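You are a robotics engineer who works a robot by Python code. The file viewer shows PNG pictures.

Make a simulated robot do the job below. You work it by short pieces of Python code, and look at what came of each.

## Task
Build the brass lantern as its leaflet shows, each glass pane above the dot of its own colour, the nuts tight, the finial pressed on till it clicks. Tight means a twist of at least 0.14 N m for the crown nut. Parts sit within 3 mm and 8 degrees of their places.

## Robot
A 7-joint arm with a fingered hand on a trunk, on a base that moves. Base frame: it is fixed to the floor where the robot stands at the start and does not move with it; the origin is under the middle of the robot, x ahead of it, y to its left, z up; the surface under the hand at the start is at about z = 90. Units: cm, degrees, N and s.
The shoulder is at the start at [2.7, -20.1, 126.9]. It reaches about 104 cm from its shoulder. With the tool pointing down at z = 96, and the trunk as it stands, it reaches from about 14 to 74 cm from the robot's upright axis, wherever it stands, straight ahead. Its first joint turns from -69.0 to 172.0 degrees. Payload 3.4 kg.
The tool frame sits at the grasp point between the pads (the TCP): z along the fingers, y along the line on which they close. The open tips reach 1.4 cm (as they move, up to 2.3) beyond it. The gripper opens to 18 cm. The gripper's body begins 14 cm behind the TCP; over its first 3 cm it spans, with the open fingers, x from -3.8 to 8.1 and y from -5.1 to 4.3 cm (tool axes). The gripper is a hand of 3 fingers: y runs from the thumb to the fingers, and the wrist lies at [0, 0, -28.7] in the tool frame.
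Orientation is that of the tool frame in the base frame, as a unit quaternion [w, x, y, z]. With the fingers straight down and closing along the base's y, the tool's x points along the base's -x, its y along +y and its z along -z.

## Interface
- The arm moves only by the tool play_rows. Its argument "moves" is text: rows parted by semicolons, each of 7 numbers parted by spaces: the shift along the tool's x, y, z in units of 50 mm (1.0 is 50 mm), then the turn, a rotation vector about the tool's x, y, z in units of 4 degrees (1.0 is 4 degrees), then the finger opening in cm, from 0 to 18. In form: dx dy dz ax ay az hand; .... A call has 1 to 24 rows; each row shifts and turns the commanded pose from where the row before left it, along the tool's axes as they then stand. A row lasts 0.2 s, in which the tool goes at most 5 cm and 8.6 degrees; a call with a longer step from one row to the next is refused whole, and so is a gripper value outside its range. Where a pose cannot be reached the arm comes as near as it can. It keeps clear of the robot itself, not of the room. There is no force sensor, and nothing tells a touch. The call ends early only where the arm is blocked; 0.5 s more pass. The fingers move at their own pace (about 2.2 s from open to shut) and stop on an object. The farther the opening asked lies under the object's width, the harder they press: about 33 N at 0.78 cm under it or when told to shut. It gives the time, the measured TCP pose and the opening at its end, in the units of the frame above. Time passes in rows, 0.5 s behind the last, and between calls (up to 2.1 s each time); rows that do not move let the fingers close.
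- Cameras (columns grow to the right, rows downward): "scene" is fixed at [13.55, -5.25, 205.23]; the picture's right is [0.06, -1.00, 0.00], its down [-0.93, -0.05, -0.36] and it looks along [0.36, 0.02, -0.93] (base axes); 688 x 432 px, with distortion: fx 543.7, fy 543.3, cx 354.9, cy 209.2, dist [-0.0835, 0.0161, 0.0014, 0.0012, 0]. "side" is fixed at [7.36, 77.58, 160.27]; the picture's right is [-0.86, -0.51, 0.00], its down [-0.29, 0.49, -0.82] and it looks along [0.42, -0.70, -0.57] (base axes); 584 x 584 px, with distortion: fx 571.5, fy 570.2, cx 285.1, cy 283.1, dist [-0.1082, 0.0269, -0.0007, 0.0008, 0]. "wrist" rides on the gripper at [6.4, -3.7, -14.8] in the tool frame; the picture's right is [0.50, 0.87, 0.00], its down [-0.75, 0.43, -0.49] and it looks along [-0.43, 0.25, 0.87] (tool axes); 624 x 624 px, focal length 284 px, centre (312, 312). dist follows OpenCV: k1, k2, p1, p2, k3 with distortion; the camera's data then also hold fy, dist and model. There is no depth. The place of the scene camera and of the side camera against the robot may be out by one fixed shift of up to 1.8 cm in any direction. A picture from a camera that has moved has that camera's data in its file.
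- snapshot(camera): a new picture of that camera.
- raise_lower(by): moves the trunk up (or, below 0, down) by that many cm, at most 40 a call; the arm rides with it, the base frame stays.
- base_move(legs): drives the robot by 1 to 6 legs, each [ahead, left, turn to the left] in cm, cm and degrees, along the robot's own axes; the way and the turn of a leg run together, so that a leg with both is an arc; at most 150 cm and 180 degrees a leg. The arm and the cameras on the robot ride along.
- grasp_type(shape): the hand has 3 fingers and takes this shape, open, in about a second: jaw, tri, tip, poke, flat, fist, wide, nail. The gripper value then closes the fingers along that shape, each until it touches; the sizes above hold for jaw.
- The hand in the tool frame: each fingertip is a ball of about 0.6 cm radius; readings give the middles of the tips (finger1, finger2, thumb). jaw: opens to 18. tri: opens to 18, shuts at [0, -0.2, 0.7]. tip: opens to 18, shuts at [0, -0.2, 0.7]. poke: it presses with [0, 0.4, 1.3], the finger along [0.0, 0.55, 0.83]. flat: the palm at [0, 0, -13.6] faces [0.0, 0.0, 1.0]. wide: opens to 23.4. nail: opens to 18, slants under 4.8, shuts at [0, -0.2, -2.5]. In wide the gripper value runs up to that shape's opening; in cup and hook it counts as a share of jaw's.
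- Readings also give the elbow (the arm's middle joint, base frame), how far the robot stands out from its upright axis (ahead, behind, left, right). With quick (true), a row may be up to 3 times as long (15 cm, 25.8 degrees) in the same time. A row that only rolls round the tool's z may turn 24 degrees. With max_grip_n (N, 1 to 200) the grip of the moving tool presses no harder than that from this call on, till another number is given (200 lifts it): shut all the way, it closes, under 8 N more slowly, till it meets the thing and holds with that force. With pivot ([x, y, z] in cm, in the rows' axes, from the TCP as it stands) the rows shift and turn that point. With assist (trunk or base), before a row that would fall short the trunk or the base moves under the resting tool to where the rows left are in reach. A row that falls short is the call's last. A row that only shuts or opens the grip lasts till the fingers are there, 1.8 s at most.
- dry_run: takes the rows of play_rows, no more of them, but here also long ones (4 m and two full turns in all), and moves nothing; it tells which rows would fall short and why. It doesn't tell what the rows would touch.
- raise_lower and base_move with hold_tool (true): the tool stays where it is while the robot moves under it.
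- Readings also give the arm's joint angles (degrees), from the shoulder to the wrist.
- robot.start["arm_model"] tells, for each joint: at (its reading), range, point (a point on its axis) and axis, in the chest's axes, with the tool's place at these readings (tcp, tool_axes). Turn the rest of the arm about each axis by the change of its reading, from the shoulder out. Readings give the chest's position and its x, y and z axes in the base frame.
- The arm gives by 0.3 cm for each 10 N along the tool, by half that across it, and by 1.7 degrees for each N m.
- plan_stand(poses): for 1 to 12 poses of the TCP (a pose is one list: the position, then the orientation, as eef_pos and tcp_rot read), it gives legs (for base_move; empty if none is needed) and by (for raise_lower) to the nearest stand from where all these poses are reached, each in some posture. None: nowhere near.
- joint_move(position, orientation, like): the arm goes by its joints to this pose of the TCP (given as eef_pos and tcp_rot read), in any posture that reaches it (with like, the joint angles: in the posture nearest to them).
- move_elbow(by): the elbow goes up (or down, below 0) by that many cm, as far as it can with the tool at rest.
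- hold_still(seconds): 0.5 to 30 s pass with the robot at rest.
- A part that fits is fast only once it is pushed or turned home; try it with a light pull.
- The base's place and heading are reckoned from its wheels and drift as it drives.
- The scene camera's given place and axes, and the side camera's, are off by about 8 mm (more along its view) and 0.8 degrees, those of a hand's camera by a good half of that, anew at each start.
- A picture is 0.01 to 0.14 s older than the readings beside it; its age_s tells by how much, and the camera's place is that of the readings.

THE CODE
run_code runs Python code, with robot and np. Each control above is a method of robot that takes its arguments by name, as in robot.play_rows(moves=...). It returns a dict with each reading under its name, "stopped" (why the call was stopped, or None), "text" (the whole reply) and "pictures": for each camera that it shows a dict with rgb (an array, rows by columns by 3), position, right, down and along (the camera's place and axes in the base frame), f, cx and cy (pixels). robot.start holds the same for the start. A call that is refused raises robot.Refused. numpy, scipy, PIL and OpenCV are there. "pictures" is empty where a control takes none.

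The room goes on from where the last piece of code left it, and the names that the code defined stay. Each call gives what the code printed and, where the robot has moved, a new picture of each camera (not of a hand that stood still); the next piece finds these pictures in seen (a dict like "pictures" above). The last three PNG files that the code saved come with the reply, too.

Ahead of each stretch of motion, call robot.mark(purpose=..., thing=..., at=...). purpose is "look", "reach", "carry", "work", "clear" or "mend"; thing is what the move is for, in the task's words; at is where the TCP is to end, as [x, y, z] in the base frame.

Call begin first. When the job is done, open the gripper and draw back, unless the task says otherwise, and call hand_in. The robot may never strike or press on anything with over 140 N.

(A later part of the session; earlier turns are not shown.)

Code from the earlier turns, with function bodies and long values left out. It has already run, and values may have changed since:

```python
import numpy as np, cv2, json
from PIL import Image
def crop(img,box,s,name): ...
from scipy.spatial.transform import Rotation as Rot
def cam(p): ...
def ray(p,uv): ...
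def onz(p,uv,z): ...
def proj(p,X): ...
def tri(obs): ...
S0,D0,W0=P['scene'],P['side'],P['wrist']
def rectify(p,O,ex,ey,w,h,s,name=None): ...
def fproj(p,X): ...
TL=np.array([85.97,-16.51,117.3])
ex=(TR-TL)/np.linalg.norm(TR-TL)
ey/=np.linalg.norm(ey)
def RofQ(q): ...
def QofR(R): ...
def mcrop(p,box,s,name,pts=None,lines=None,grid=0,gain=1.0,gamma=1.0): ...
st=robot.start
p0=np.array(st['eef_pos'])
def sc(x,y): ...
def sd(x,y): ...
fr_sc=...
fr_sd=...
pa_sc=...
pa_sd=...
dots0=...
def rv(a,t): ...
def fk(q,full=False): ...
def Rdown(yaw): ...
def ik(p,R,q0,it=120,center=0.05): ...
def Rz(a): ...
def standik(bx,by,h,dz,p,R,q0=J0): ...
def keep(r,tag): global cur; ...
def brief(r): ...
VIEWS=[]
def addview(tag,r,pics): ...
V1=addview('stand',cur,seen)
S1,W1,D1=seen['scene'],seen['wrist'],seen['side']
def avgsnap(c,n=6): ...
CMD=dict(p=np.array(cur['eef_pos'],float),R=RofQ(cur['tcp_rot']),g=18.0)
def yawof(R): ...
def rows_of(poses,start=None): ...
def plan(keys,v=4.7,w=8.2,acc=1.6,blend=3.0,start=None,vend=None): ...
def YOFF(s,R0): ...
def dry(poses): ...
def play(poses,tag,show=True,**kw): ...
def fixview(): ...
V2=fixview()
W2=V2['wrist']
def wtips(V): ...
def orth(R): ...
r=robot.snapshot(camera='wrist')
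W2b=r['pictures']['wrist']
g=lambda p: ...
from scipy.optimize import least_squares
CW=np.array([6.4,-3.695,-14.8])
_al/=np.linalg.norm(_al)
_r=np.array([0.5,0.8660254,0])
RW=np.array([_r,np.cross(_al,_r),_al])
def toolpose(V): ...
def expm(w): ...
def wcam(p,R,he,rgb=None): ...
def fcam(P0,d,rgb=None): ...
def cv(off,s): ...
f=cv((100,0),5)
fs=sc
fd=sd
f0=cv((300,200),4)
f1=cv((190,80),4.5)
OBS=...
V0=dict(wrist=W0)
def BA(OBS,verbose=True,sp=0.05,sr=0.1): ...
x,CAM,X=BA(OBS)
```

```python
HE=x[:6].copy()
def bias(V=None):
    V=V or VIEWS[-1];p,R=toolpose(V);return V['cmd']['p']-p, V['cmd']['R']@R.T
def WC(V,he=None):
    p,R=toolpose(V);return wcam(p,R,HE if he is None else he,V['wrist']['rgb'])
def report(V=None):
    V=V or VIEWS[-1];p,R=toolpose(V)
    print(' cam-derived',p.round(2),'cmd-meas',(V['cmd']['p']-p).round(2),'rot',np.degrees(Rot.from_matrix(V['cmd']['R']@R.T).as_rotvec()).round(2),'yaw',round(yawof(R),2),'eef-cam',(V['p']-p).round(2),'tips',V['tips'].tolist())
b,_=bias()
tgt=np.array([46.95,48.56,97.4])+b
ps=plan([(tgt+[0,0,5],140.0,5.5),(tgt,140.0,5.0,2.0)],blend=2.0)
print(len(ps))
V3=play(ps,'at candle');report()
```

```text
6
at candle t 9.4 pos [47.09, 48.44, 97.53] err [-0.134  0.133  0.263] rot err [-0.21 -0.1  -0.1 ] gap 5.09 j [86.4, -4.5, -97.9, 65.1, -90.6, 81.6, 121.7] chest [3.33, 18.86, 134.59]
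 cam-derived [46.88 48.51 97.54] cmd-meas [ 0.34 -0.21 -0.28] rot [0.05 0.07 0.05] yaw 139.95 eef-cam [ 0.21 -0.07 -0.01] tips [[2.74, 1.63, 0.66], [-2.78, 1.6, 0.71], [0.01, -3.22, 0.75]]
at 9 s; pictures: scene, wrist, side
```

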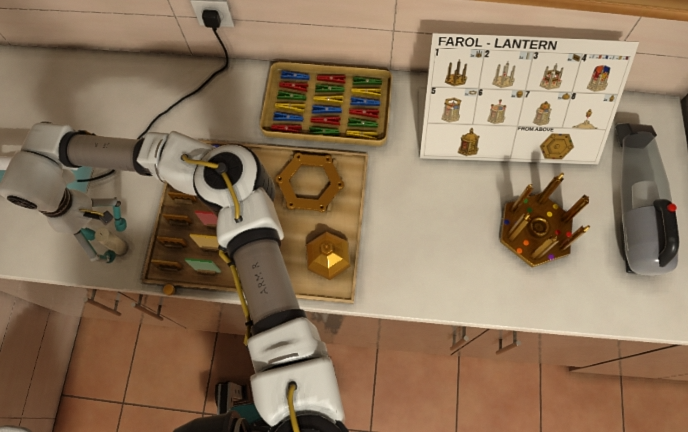

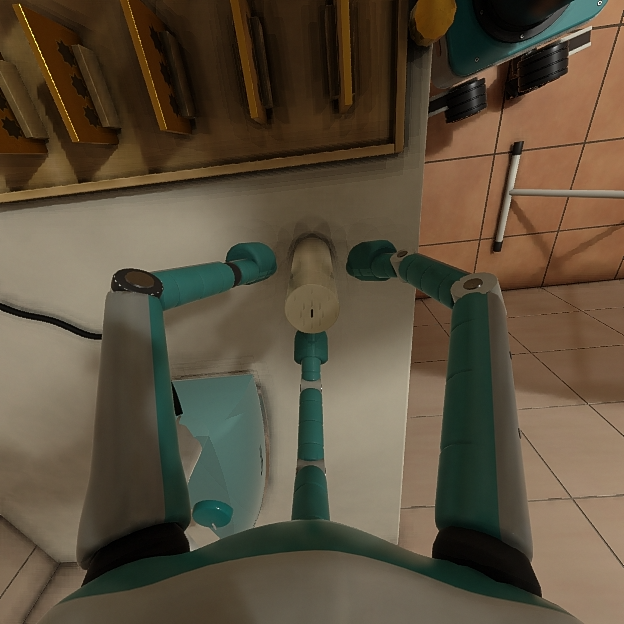

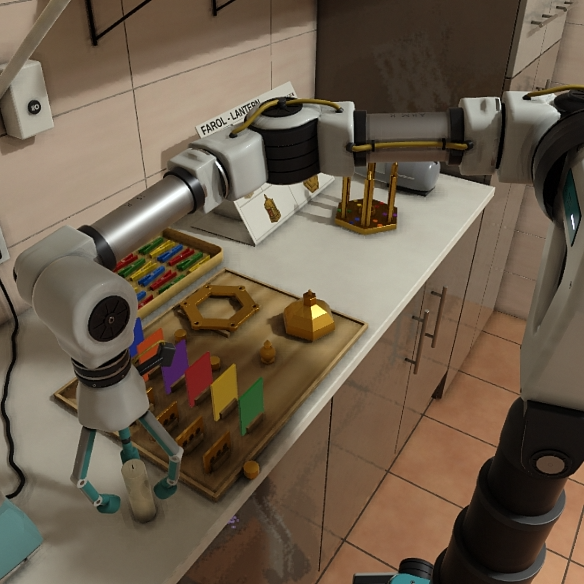

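```python
V3=fixview();V3['wrist']=dict(V3['wrist'],rgb=seen['wrist']['rgb'])
c3=WC(V3)
def circ(c,r,n=24,R=np.eye(3)): 
    t=np.linspace(0,2*np.pi,n+1);return np.array(c)+np.c_[r*np.cos(t),r*np.sin(t),0*t]@R.T
p,R=toolpose(V3)
mcrop(c3,(215,220,410,400),7,'a.png',pts=p+V3['tips']@R.T,lines=[circ(X['candle'],1.5),circ(X['candle']-[0,0,10],1.5)],grid=10,gamma=0.8)
mcrop(c3,(0,0,470,215),3.4,'b.png',pts=[v for k,v in X.items() if k[0]=='F'],grid=20,gamma=0.7)
mcrop(fcam(D0,x[12:18],V3['side']['rgb']),(60,390,200,535),8,'c.png',pts=p+V3['tips']@R.T,grid=10,gamma=0.7)
```

```text
at 9 s; pictures: a.png, b.png, c.png
```

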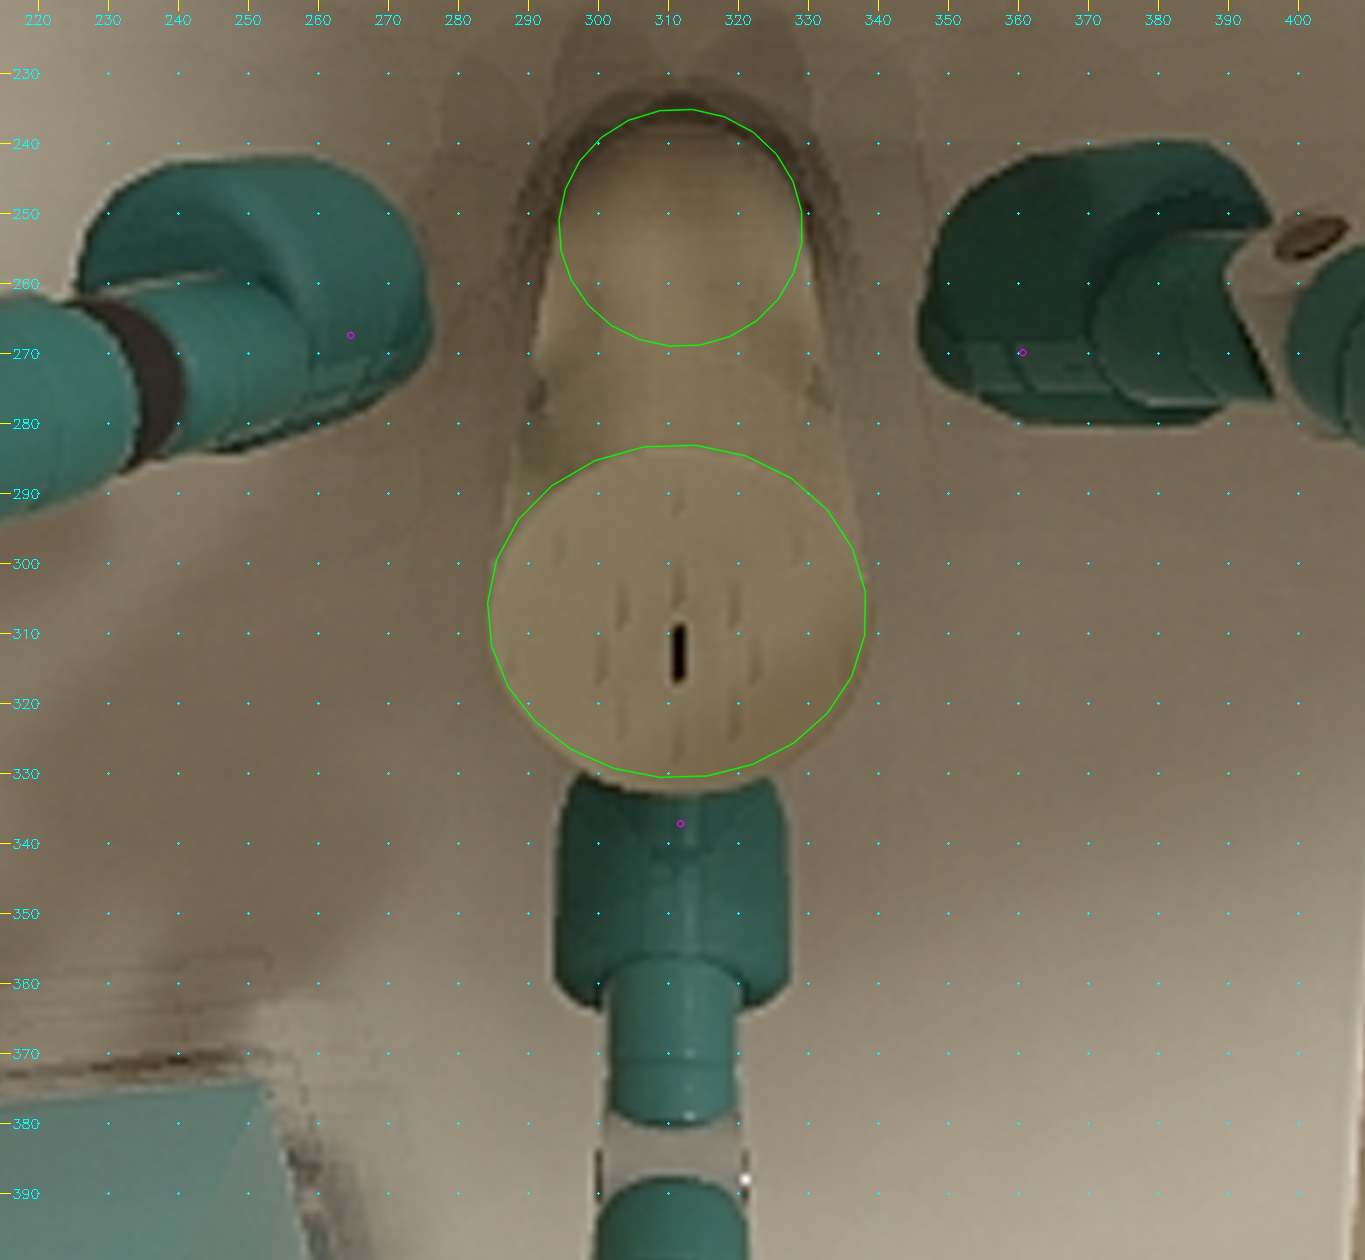

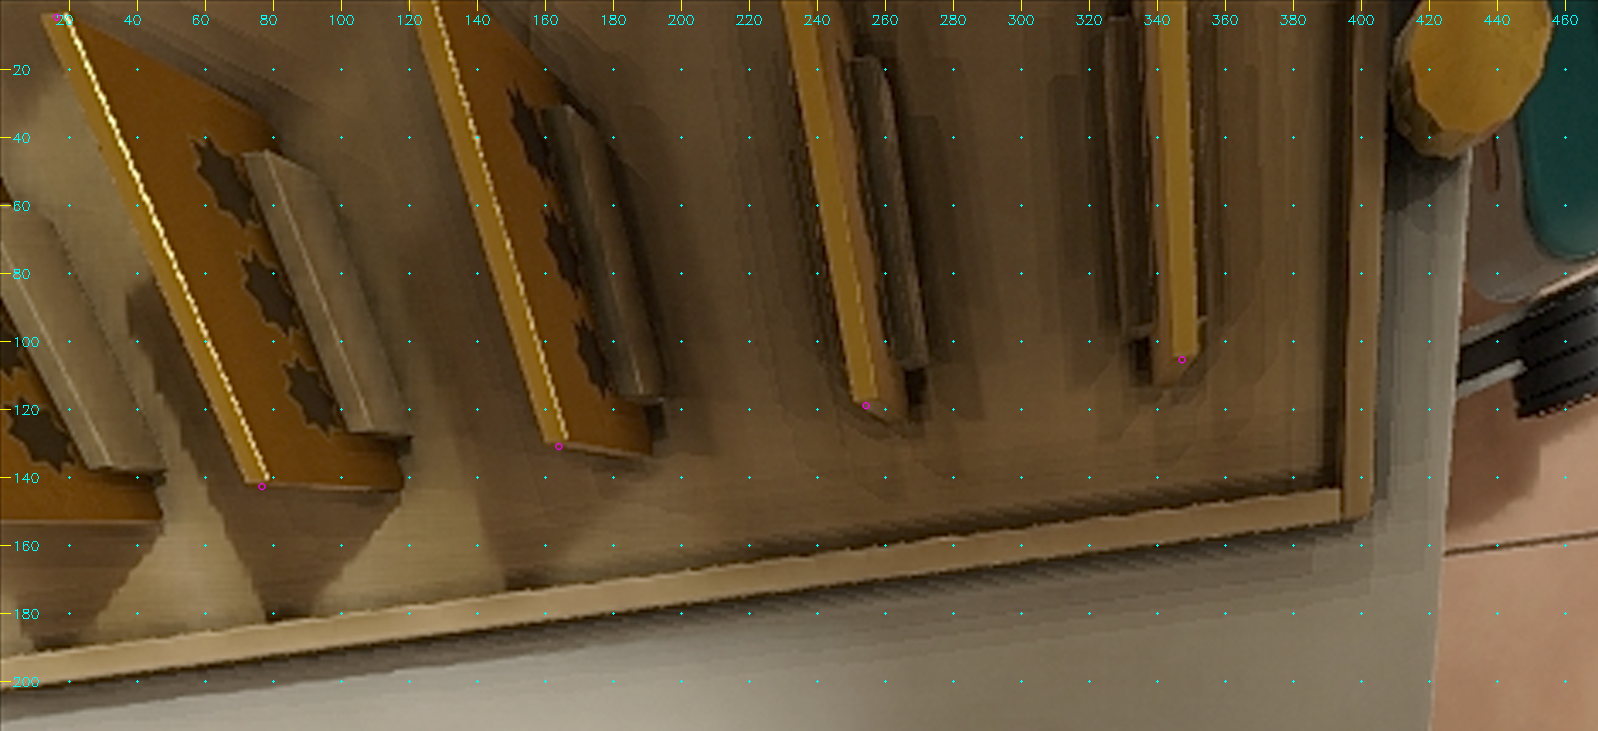

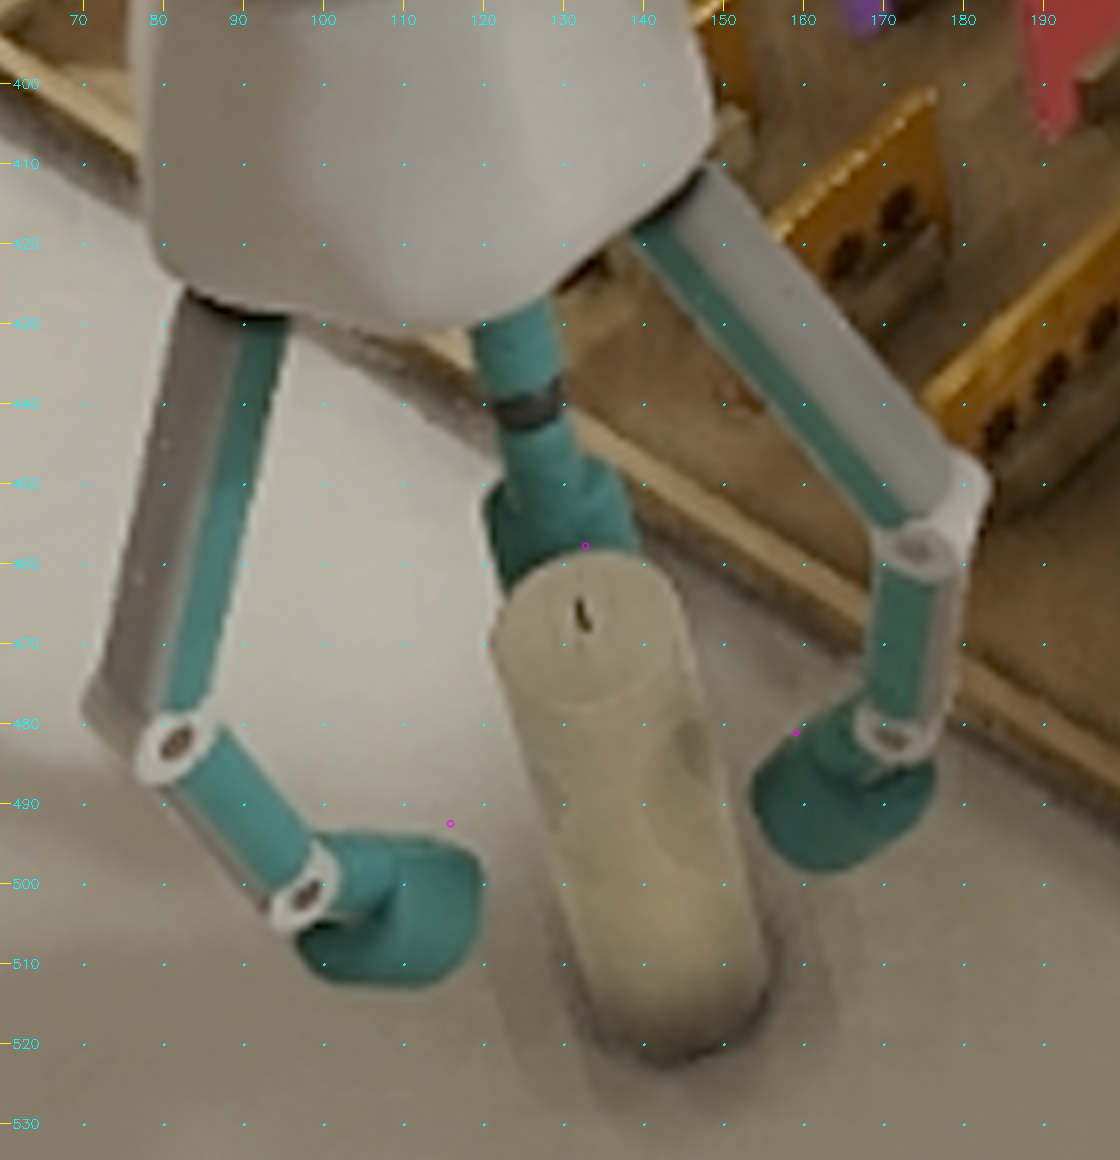

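```python
f=cv((0,0),3.4)
OBS+=[(2,'candle',(311.6,308.5),0.5)]+[(2,n,f(*xy),0.7) for n,xy in dict(F3R=(56,13),F3L=(257,483),F4L=(556,442),F5L=(866,401),F6L=(1184,355)).items()]
# tool-fixed observations: (camera key, view index, tool coords, uv, sigma)
TOBS=[('D',2,V3['tips'][1],(115.3,498.3),1.0),('D',2,V3['tips'][0],(158.3,487),1.2),('D',1,V2['tips'][1],(92.8,459.5),1.0),('D',1,V2['tips'][2],(117.2,413.5),1.0),
(2,2,V3['tips'][2],(266.5,265.5),1.5),(2,2,V3['tips'][0],(355.7,266),1.5),(1,1,V2['tips'][2],(252.8,258.3),1.5),(1,1,V2['tips'][0],(370,258.8),1.5),(1,1,V2['tips'][1],(311,342.3),1.2)]
def BA(OBS,TOBS,verbose=True,sp=0.05,sr=0.1,x0=None):
    names=sorted({o[1] for o in OBS});vi=sorted({o[0] for o in OBS if isinstance(o[0],int)}|{o[1] for o in TOBS})
    TP={i:toolpose(VIEWS[i]) for i in vi};T0=toolpose(V0)
    def cams(x):
        he=x[:6];c={'S':fcam(S0,x[6:12]),'D':fcam(D0,x[12:18])};tp={}
        Rb=expm(x[21:24]);c['W0']=wcam(Rb@T0[0]+x[18:21],Rb@T0[1],he,W0['rgb'])
        for k,i in enumerate(vi):
            d=x[24+6*k:30+6*k];tp[i]=(TP[i][0]+d[:3],expm(d[3:])@TP[i][1]);c[i]=wcam(*tp[i],he,VIEWS[i]['wrist']['rgb'])
        return c,tp
    n0=24+6*len(vi);xi=np.zeros(n0)
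    if x0 is not None: xi[:24]=x0[:24]
    c,_=cams(xi)
    X0=[tri([(c[o[0]],o[2]) for o in OBS if o[1]==n])[0] for n in names]
    by={k:[o for o in OBS if o[0]==k] for k in c}
    idx={k:[names.index(o[1]) for o in v] for k,v in by.items()}
    uv={k:np.array([o[2] for o in v]) for k,v in by.items()};sg={k:np.array([o[3] for o in v])[:,None] for k,v in by.items()}
    pr=np.r_[[0.6]*3,[0.4]*3,[1.5]*3,[0.8]*3,[1.5]*3,[0.8]*3,[1,1,0.1,0.15,0.15,0.8],np.tile([sp]*3+[sr]*3,len(vi))]
    def tres(c,tp): return np.array([(fproj(c[o[0]],tp[o[1]][0]+tp[o[1]][1]@o[2])[0]-o[3]) for o in TOBS])
    tsg=np.array([o[4] for o in TOBS])[:,None]
    def res(x):
        c,tp=cams(x);X=x[n0:].reshape(-1,3)
        return np.concatenate([((fproj(c[k],X[idx[k]])-uv[k])/sg[k]).ravel() for k in c if len(by[k])]+[(tres(c,tp)/tsg).ravel(),x[:n0]/pr])
    s=least_squares(res,np.r_[xi,np.ravel(X0)],loss='soft_l1')
    x=s.x;c,tp=cams(x);X=dict(zip(names,x[n0:].reshape(-1,3)))
    sd_=np.sqrt(np.diag(np.linalg.inv(s.jac.T@s.jac)))
    if verbose:
        print('he',x[:6],'+-',sd_[:6]);print('S',x[6:12],'D',x[12:18],'W0',x[18:24])
        for k,i in enumerate(vi): print(i,VIEWS[i]['tag'],x[24+6*k:30+6*k])
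        for k in c:
            if len(by[k]):
                e=np.linalg.norm(fproj(c[k],np.array([X[o[1]] for o in by[k]]))-uv[k],axis=1);print(k,'rms',np.sqrt((e**2).mean()).round(2),[(o[1],round(float(v),1)) for o,v in zip(by[k],e) if v>1.3])
        print('tool res',tres(c,tp).round(1).tolist())
    return x,c,X
x,CAM,X=BA(OBS,TOBS,x0=x)
for k in ['candle','F1L','F6R','P1L','h1','orange_i','stud1']: print(k,X[k])
print(toolpose(V3)[0])
```

```text
he [ 0.202 -0.145 -1.143  0.198  0.295 -0.317] +- [0.097 0.06  0.121 0.127 0.238 0.176]
S [ 0.085 -1.078 -0.88   0.397 -0.058 -0.97 ] D [ 0.593 -0.84   0.061  0.267  0.35  -0.159] W0 [-0.457 -0.588 -0.039 -0.026  0.089 -0.186]
0 stand [-0.005  0.003  0.016  0.041 -0.018  0.028]
1 pre candle [ 0.005 -0.001 -0.009 -0.029  0.015 -0.005]
2 at candle [ 0.001  0.001  0.003  0.001 -0.003  0.003]
S rms 0.58 [('P2R', 1.3)]
D rms 0.39 []
W0 rms 0.33 []
0 rms 0.45 []
1 rms 0.27 []
2 rms 0.19 []
tool res [[0.1, 1.0], [-0.0, 0.8], [-0.4, -0.6], [0.6, -1.0], [-0.3, -0.6], [1.0, 0.9], [0.9, 0.9], [-0.6, -0.7], [-0.8, -0.1]]
candle [46.819 48.296 99.819]
F1L [69.274 37.464 94.414]
F6R [42.855 33.28  94.373]
P1L [68.795 29.025 98.518]
h1 [69.815  9.927 92.023]
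orange_i [ 51.242 -41.313  91.363]
stud1 [ 61.446 -45.44  105.664]
[46.879 48.513 97.545]
at 9 s; pictures: none, as the robot has not moved
```

```python
HE=x[:6].copy()
b,_=bias()
tgt=np.array([46.83,48.32,97.9])+b
R140=Rdown(140.)
ps=[(CMD['p']+(tgt-CMD['p'])*0.6,R140,4.2),(tgt,R140,3.6),(tgt,R140,0.0),(tgt,R140,0.0)]
V4=play(ps,'grip candle',max_grip_n=18);report()
if 2.4<cur['finger_gap']<3.3:
    robot.mark(purpose='carry',thing='candle',at=[54.7,-43.7,99.5])
    ps=plan([(tgt+[0,0,11],140.0,0.0),([49,30,117],140.0,0.0),([53,-33,117],141.0,0.0)],blend=5.0)
    dry(ps)
    V5=play(ps,'candle near');report()
```

```text
grip candle t 11.0 pos [46.97, 48.34, 97.81] err [-0.205  0.226  0.188] rot err [-0.21 -0.1  -0.1 ] gap 3.12 j [86.6, -4.2, -97.8, 65.7, -90.5, 81.8, 121.9] chest [3.32, 18.86, 134.59]
 cam-derived [46.92 48.28 97.86] cmd-meas [ 0.25 -0.16 -0.24] rot [0.18 0.19 0.17] yaw 139.83 eef-cam [ 0.05  0.06 -0.05] tips [[1.53, 0.91, 0.68], [-1.53, 0.91, 0.62], [-0.07, -1.89, 0.53]]
23 rows; dry: every row is in reach
fingertips at the last pose, as now bent (base frame): [[51.0, -33.4, 116.7], [52.9, -31.0, 116.7], [54.2, -34.0, 116.8]]
candle near t 16.8 pos [52.78, -32.86, 117.25] err [-0.22  0.14  0.25] rot err [-0.46 -0.09 -0.07] gap 3.08 j [96.2, 91.3, -78.0, 84.3, -92.7, 107.6, 43.2] chest [3.13, 18.15, 134.91]
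 cam-derived [ 52.55 -32.69 117.34] cmd-meas [ 0.45 -0.31 -0.34] rot [ 0.29  0.09 -0.  ] yaw 141.0 eef-cam [ 0.23 -0.17 -0.09] tips [[1.45, 0.81, 0.64], [-1.49, 0.86, 0.59], [0.04, -1.96, 0.6]]
at 17 s; pictures: scene, wrist, side
```

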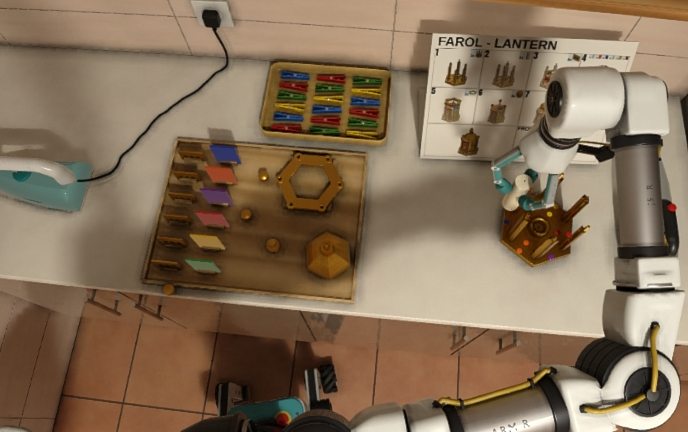

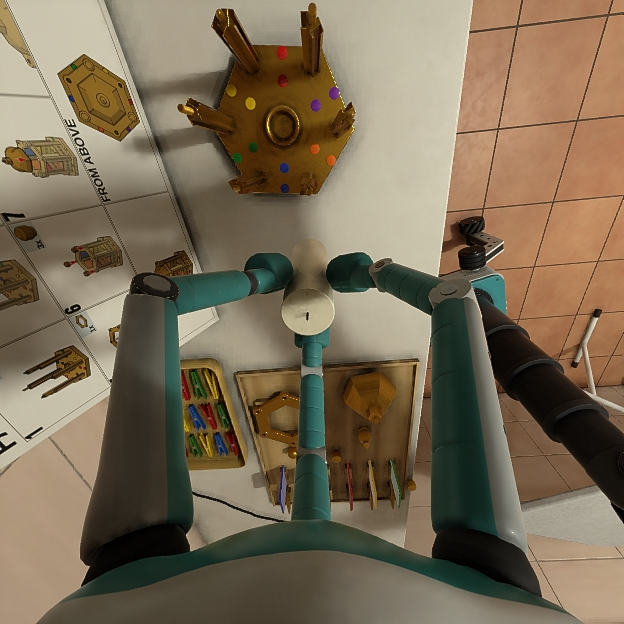

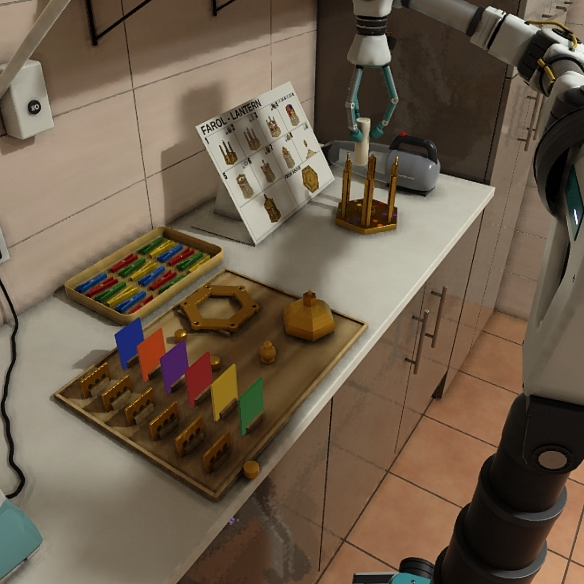

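```python
def fixview():
    V=VIEWS[-1]
    for k in ('scene','side'):
        if k in seen: V[k]=seen[k]
    V['wrist']=dict(V['wrist'],rgb=avgw())
    return V
def avgw(n=4):
    ims=[robot.snapshot(camera='wrist')['pictures']['wrist']['rgb'].astype(float) for _ in range(n)]
    return np.mean(ims,0).round().astype(np.uint8)
V5=fixview();c5=WC(V5)
mcrop(c5,(170,0,370,205),7,'a.png',pts=[v for k,v in X.items() if k in dots0 or k[:4]=='stud'],grid=10,gamma=0.7)
p,R=toolpose(V5)
mcrop(c5,(235,220,390,370),8,'b.png',pts=p+V5['tips']@R.T,lines=[circ(p+R@[0,0,-1.96],1.5),circ(p+R@[0,0,8.04],1.5)],grid=10,gamma=0.8)
TL2=TL+[0,-1,-0.5]
rectify(c5,TL2-ex*1-ey*1,ex,ey,44,33,34,'c.png')
```

```text
at 17 s; pictures: a.png, b.png, c.png
```

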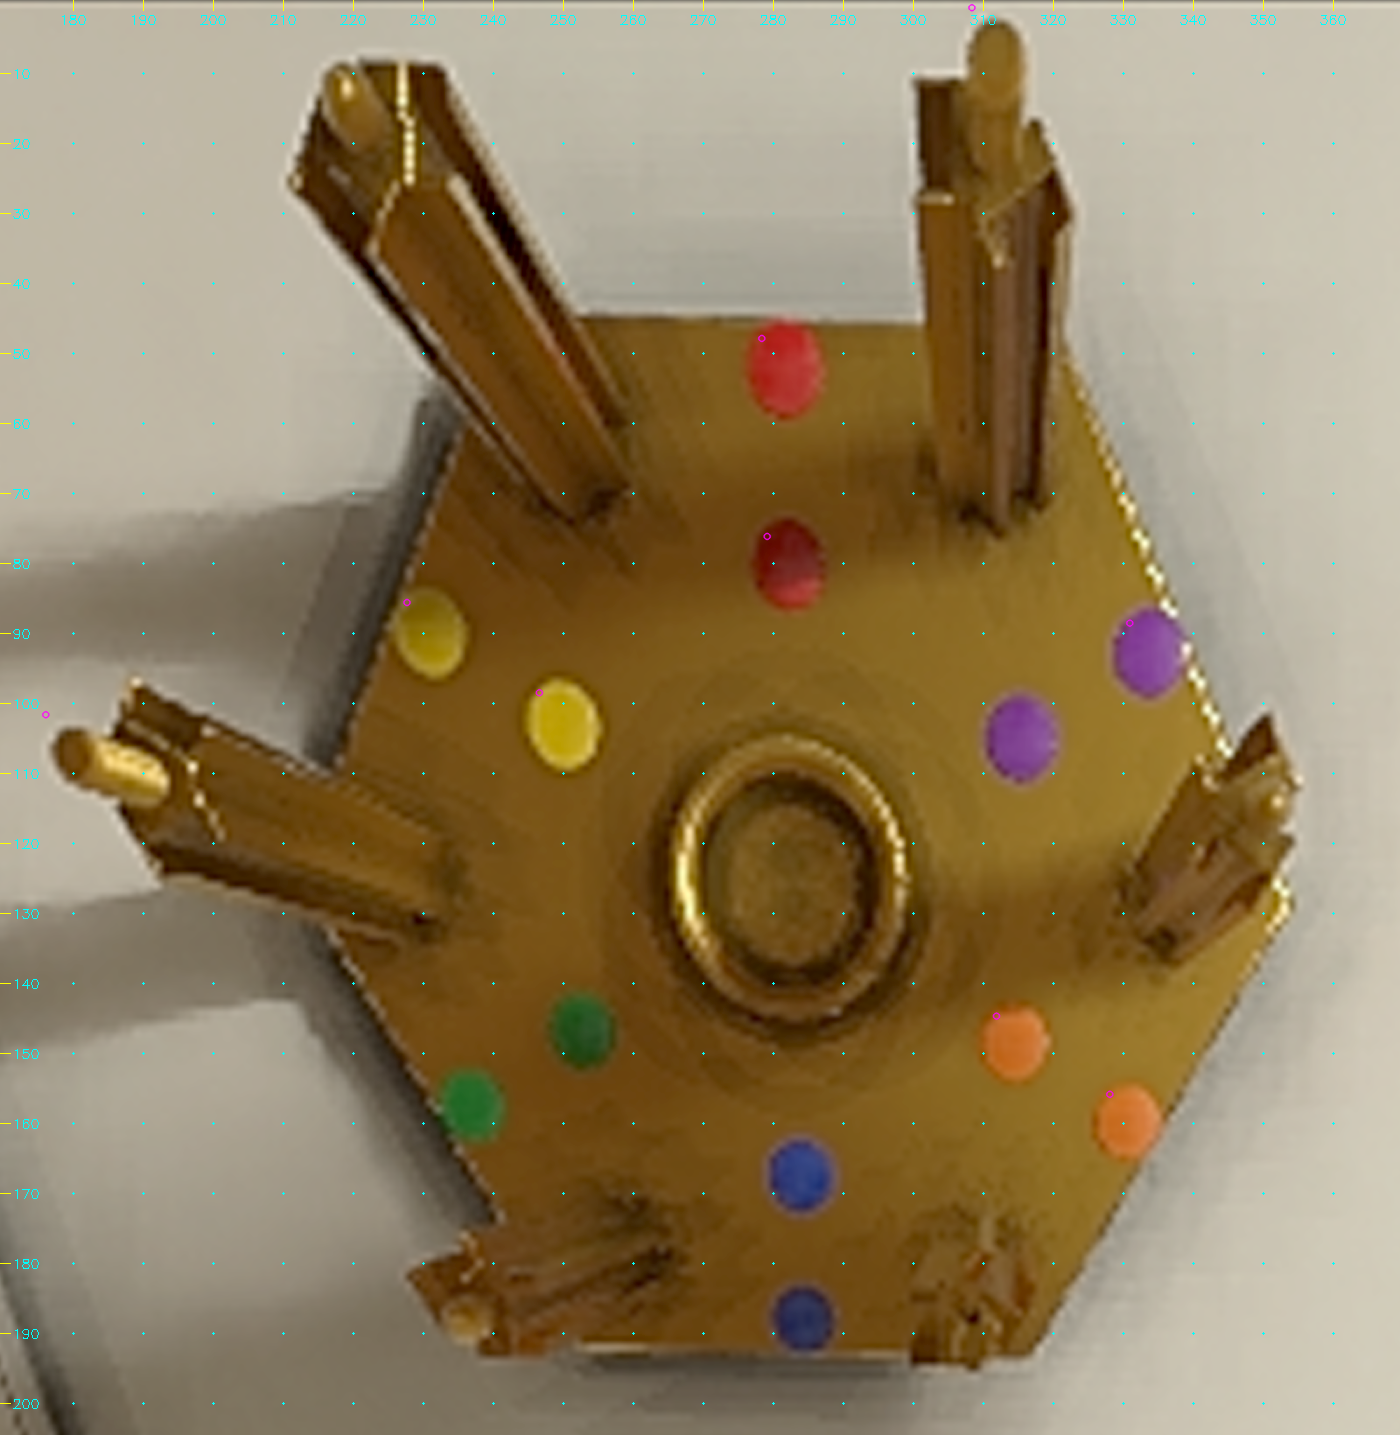

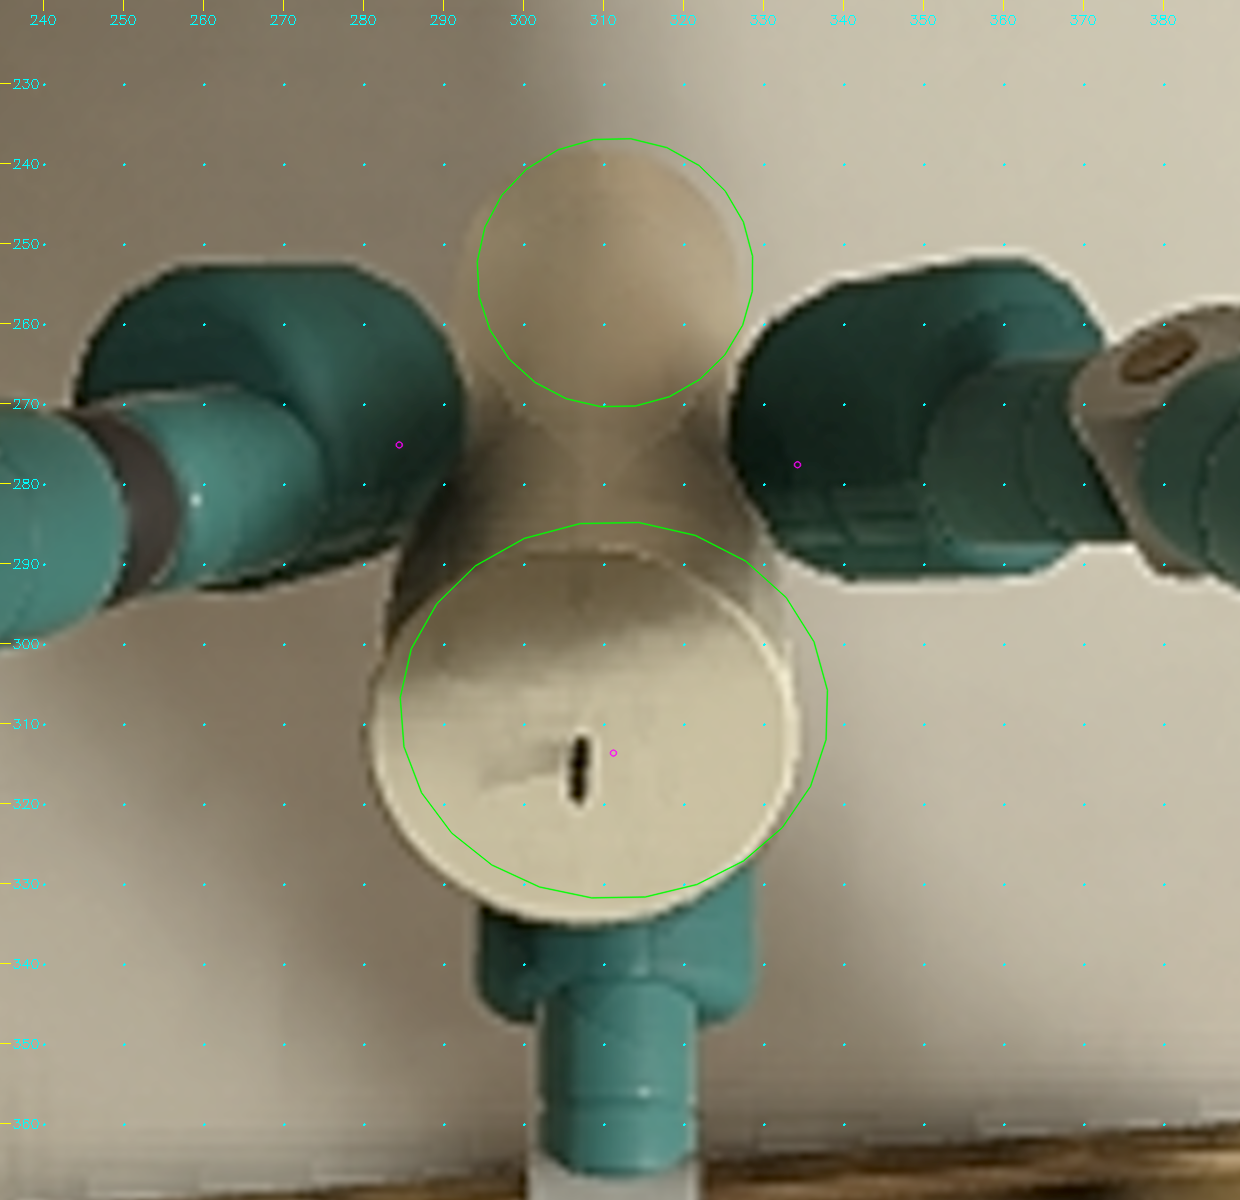

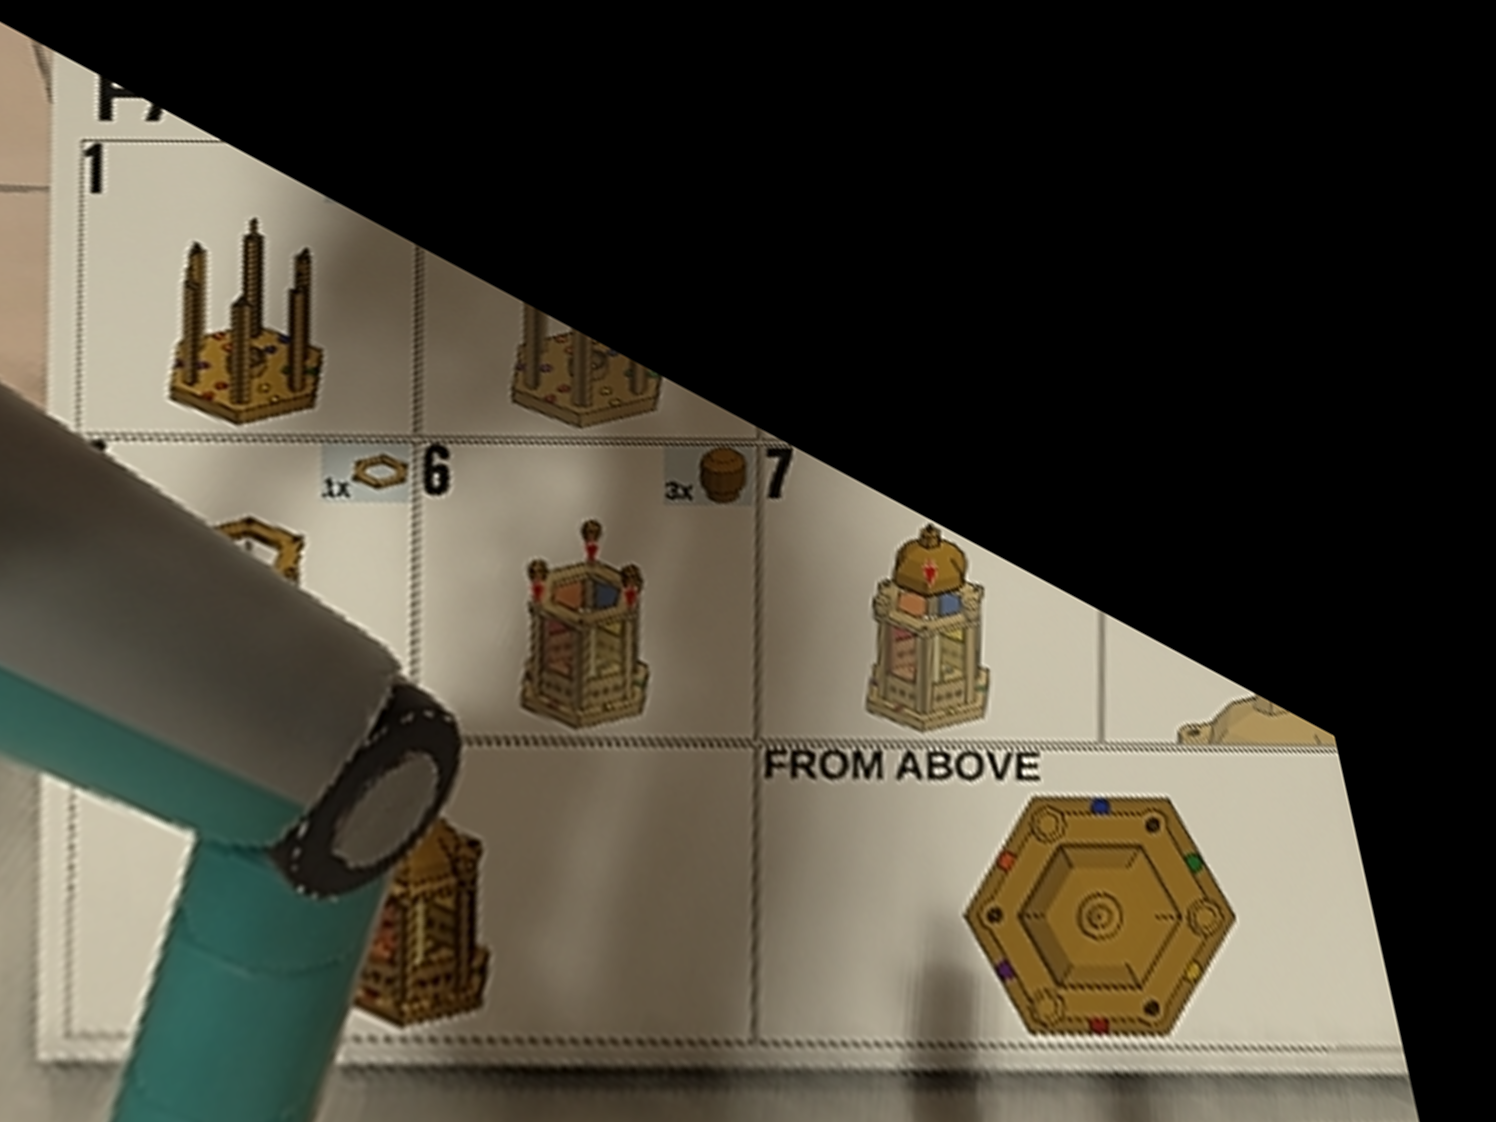

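```python
def blob(img,uv,rad,show=False):
    """centroid of a coloured disc near uv; rad = rough radius in px"""
    img=np.asarray(img).astype(np.float32);uv=np.array(uv,float)
    for it in range(4):
        x0,y0=int(uv[0]-rad*2-1),int(uv[1]-rad*2-1);x1,y1=int(uv[0]+rad*2+3),int(uv[1]+rad*2+3)
        if x0<0 or y0<0 or x1>img.shape[1] or y1>img.shape[0]: return None
        P=img[y0:y1,x0:x1];yy,xx=np.mgrid[y0:y1,x0:x1];d=np.hypot(xx-uv[0],yy-uv[1])
        F=P/(P.sum(2,keepdims=True)+20)*255
        F=np.dstack([F,0.15*P.mean(2)])
        fg=np.median(F[d<rad*0.55],0)
        D=np.linalg.norm(F-fg,axis=2)
        ring=(d>rad*1.3)&(d<rad*1.8)
        bgd=np.percentile(D[ring],35)
        w=np.clip((0.75*bgd-D)/(0.5*bgd),0,1)*(d<rad*1.45)
        if w.sum()<1: return None
        uv=np.array([(w*xx).sum(),(w*yy).sum()])/w.sum()
    return uv,np.sqrt(w.sum()/np.pi),bgd
f=cv((170,0),7)
man=dict(red_o=(785,369),red_i=(789,564),yel_o=(431,634),yel_i=(563,724),pur_o=(1149,652),pur_i=(1021,738),gre_i=(582,1030),gre_o=(471,1105),orange_i=(1015,1043),orange_o=(1127,1122),blu_i=(800,1176),blu_o=(803,1319))
i5=len(VIEWS)-1
for n,xy in man.items():
    b=blob(c5['rgb'],f(*xy),5.3);print(n,np.round(f(*xy),2),b)
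dots5={n:f(*xy) for n,xy in man.items()}
OBS+=[(i5,n,uv,0.3) for n,uv in dots5.items() if n in dots0]
OBS+=[(i5,'stud1',f(76,752),0.7),(i5,'stud2',f(996,55),0.9)]
mcrop(c5,(230,350,430,520),7,'a.png',pts=[v for k,v in X.items() if k[0] in 'hP'],grid=10,gamma=0.7)
```

```text
red_o [281.71  52.29] (array([281.413,  52.237]), np.float32(5.986106), np.float32(73.07006))
red_i [282.29  80.14] (array([282.655,  80.794]), np.float32(4.7732215), np.float32(50.84954))
yel_o [231.14  90.14] (array([231.101,  89.955]), np.float32(4.462862), np.float32(23.888979))
yel_i [250. 103.] (array([249.501, 102.954]), np.float32(4.441665), np.float32(27.302895))
pur_o [333.71  92.71] (array([333.796,  92.59 ]), np.float32(5.4490337), np.float32(82.235146))
pur_i [315.43 105.  ] (array([315.435, 104.927]), np.float32(5.718881), np.float32(106.25414))
gre_i [252.71 146.71] (array([252.704, 146.585]), np.float32(4.6285014), np.float32(106.47327))
gre_o [236.86 157.43] (array([236.639, 157.609]), np.float32(4.653634), np.float32(121.96234))
orange_i [314.57 148.57] (array([313.805, 148.387]), np.float32(4.8516917), np.float32(31.956623))
orange_o [330.57 159.86] (array([329.731, 159.644]), np.float32(4.565897), np.float32(36.965424))
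blu_i [283.86 167.57] (array([283.99 , 167.461]), np.float32(4.920664), np.float32(157.70183))
blu_o [284.29 188.  ] (array([284.248, 188.321]), np.float32(4.094223), np.float32(99.93707))
at 17 s; pictures: a.png
```

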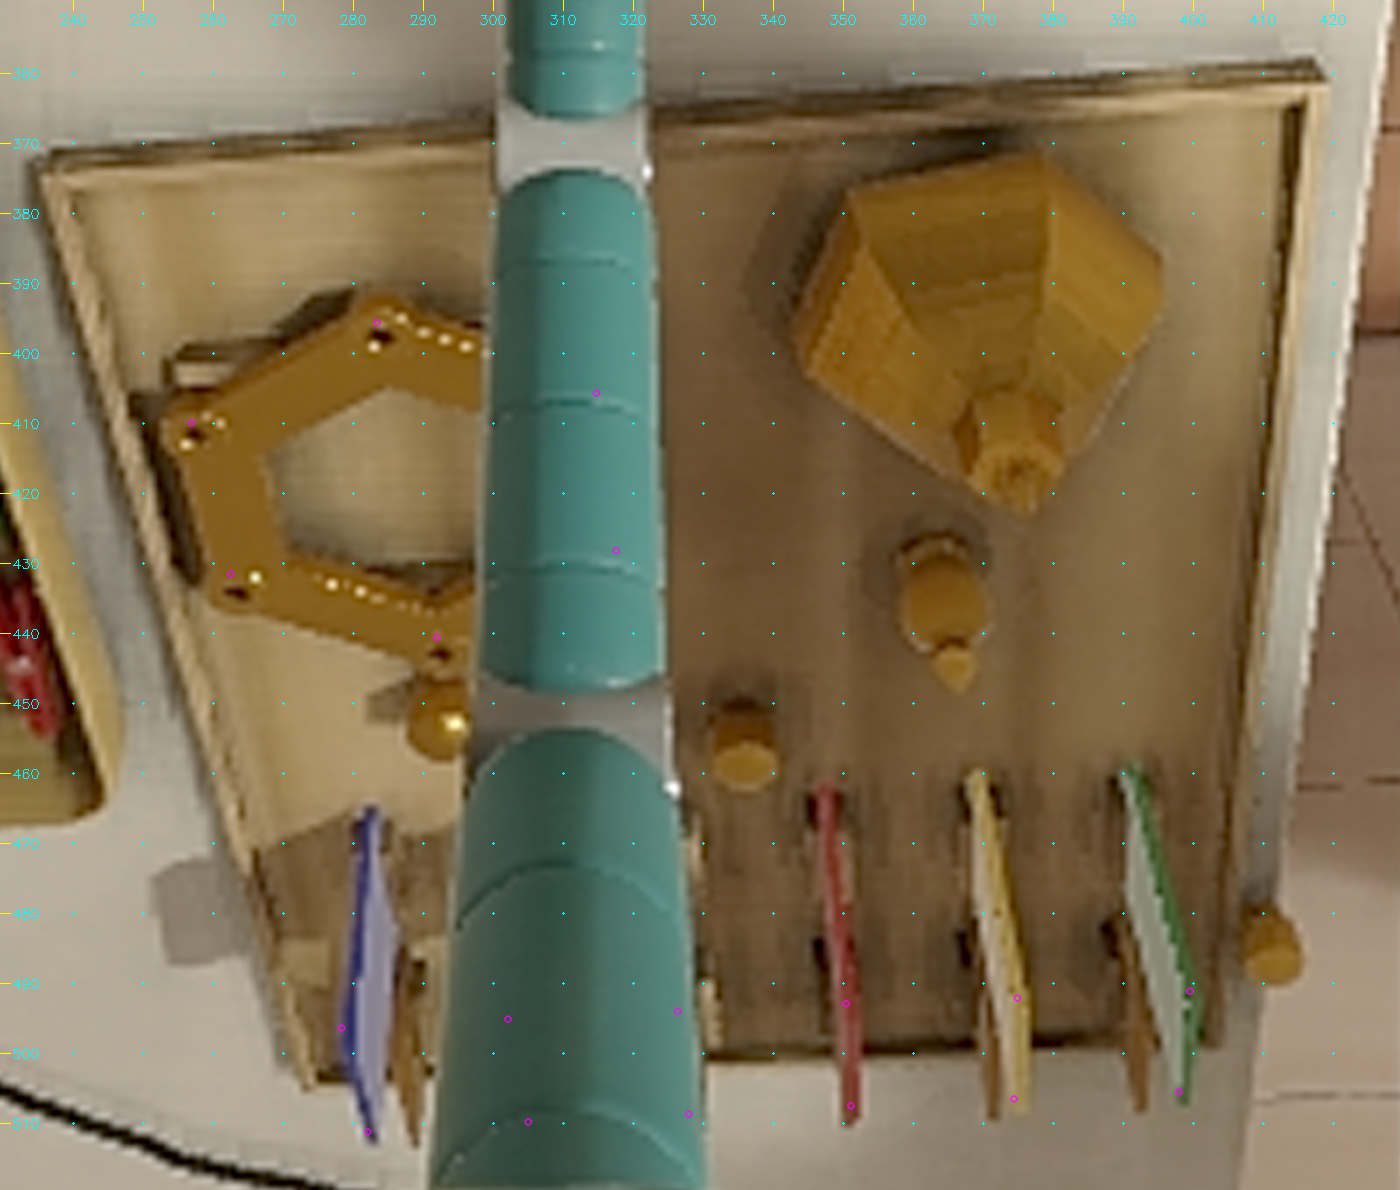

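```python
f=cv((230,350),7)
OBS+=[(i5,n,f(*xy),0.7) for n,xy in dict(h3=(381,337),h2=(195,435),h1=(235,594),h6=(440,655),P1L=(374,1140),P4L=(851,1124),P5L=(1020,1111),P6L=(1184,1103),F1L=(415,1144),F5L=(995,1117),F6L=(1142,1110)).items()]
x,CAM,X=BA(OBS,TOBS,x0=x)
HE=x[:6].copy()
for k in list(dots0)+['stud1','stud2','candle']: print(k,X[k])
ORD=['gre','blu','orange','pur','red','yel']
def dotpos(L,n):
    k=ORD.index(n[:-2]);r=L[4] if n[-1]=='i' else L[5];a=np.radians(L[3]+60*k)
    return np.array([L[0]+r*np.cos(a),L[1]+r*np.sin(a),L[2]])
def fitL(obs,L0):
    s=least_squares(lambda L:np.concatenate([(fproj(c,dotpos(L,n))[0]-uv)/sg for c,n,uv,sg in obs]),L0);print('rms',np.sqrt((s.fun**2).mean()));return s.x
ob=[(CAM[i5],n,uv,0.3) for n,uv in dots5.items()]+[(CAM[o[0]],o[1],o[2],0.5) for o in OBS if o[1] in dots0 and o[0]!=i5]
L=fitL(ob,[55,-44,91.4,21,4,6.5]);print(L)
for k in ['stud1','stud2']: d=X[k]-L[:3];print(np.hypot(*d[:2]),np.degrees(np.arctan2(d[1],d[0])),d[2])
```

```text
he [ 0.15  -0.109 -1.159  0.242  0.503 -0.237] +- [0.078 0.057 0.115 0.13  0.163 0.094]
S [ 0.27  -1.022 -1.109  0.455  0.038 -1.061] D [ 0.845 -0.613 -0.092  0.062  0.442 -0.304] W0 [-0.399 -0.376 -0.015 -0.084  0.041 -0.277]
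0 stand [-0.001  0.029  0.018  0.141 -0.034  0.038]
1 pre candle [ 0.011  0.007 -0.013 -0.013  0.016 -0.013]
2 at candle [-0.009 -0.018  0.013 -0.009 -0.004 -0.013]
4 candle near [-0.001 -0.014 -0.012 -0.052 -0.004  0.012]
S rms 0.59 [('P2R', 1.3)]
D rms 0.4 []
W0 rms 0.38 []
0 rms 0.45 []
1 rms 0.27 []
2 rms 0.17 []
4 rms 0.38 []
tool res [[-0.0, 1.2], [-0.0, 1.0], [-0.4, -0.6], [0.6, -0.9], [-0.5, -0.5], [0.8, 0.7], [0.6, 0.9], [-0.9, -0.8], [-0.9, 0.1]]
orange_o [ 49.051 -39.386  91.879]
orange_i [ 50.907 -40.938  91.872]
red_o [ 53.155 -50.682  91.768]
red_i [ 53.583 -48.259  91.833]
yel_o [ 59.655 -48.269  91.865]
yel_i [ 57.806 -46.76   91.789]
pur_o [ 47.861 -46.199  91.89 ]
stud1 [ 61.064 -45.054 106.025]
stud2 [ 49.969 -49.049 106.031]
candle [46.798 48.275 99.857]
rms 0.3719058102441709
[ 54.367 -43.84   91.84   19.927   4.495   6.928]
6.806503792950672 -10.26693391977771 14.185766832834176
6.816662645508562 -130.1738650812995 14.191732929227271
at 17 s; pictures: none, as the robot has not moved
```

```python
c5=CAM[i5]
def lpt(r,a,z,L_=None):
    L_=L if L_ is None else L_
    return np.array([L_[0]+r*np.cos(np.radians(L_[3]+a)),L_[1]+r*np.sin(np.radians(L_[3]+a)),z])
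# post heights: triangulate pin tips and a few post top corners between views
f5=cv((170,0),7);f0=cv((0,90),7);fS=cv((490,160),9);fD=cv((325,140),10)
print('pin far',tri([(c5,f5(343,82)),(CAM['W0'],f0(22,563)),(CAM['D'],fD(478,147))]))
print('flange corner',tri([(c5,f5(133,683)),(CAM['W0'],f0(347,944))]),tri([(c5,f5(918,80)),(CAM['W0'],f0(143,180))]))
ims=[]
for k in (-30,-90,-150):
    ctr=lpt(6.81,k,104.3);er=(ctr-lpt(0,0,104.3))/6.81;et=np.cross([0,0,1],er)
    row=[]
    for c in (c5,CAM['W0']):
        im=rectify(c,ctr-et*1.6+er*1.6,et,-er,3.2,3.2,150);im=(255*(im/255.)**0.65).astype(np.uint8);cv2.circle(im,(240,240),3,(255,0,255),1);row.append(im)
    ims.append(np.vstack(row))
Image.fromarray(np.hstack(ims)).save('a.png')
ims=[]
for c,bx,s in ((c5,(255,95,315,155),12),(CAM['W0'],(105,148,165,208),12)):
    ims.append(mcrop(c,bx,s,None,lines=[circ(lpt(0,0,93.3),2.05),circ(lpt(0,0,93.3),1.6),circ(lpt(0,0,91.84),2.05)],gamma=0.7))
Image.fromarray(np.hstack(ims)).save('b.png')
```

```text
pin far (array([ 56.745, -50.363, 104.599]), [0.05, 0.04, 0.05])
flange corner (array([ 60.882, -45.984, 103.917]), [0.01, 0.01]) (array([ 50.744, -49.675, 103.93 ]), [0.01, 0.01])
at 17 s; pictures: a.png, b.png
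```

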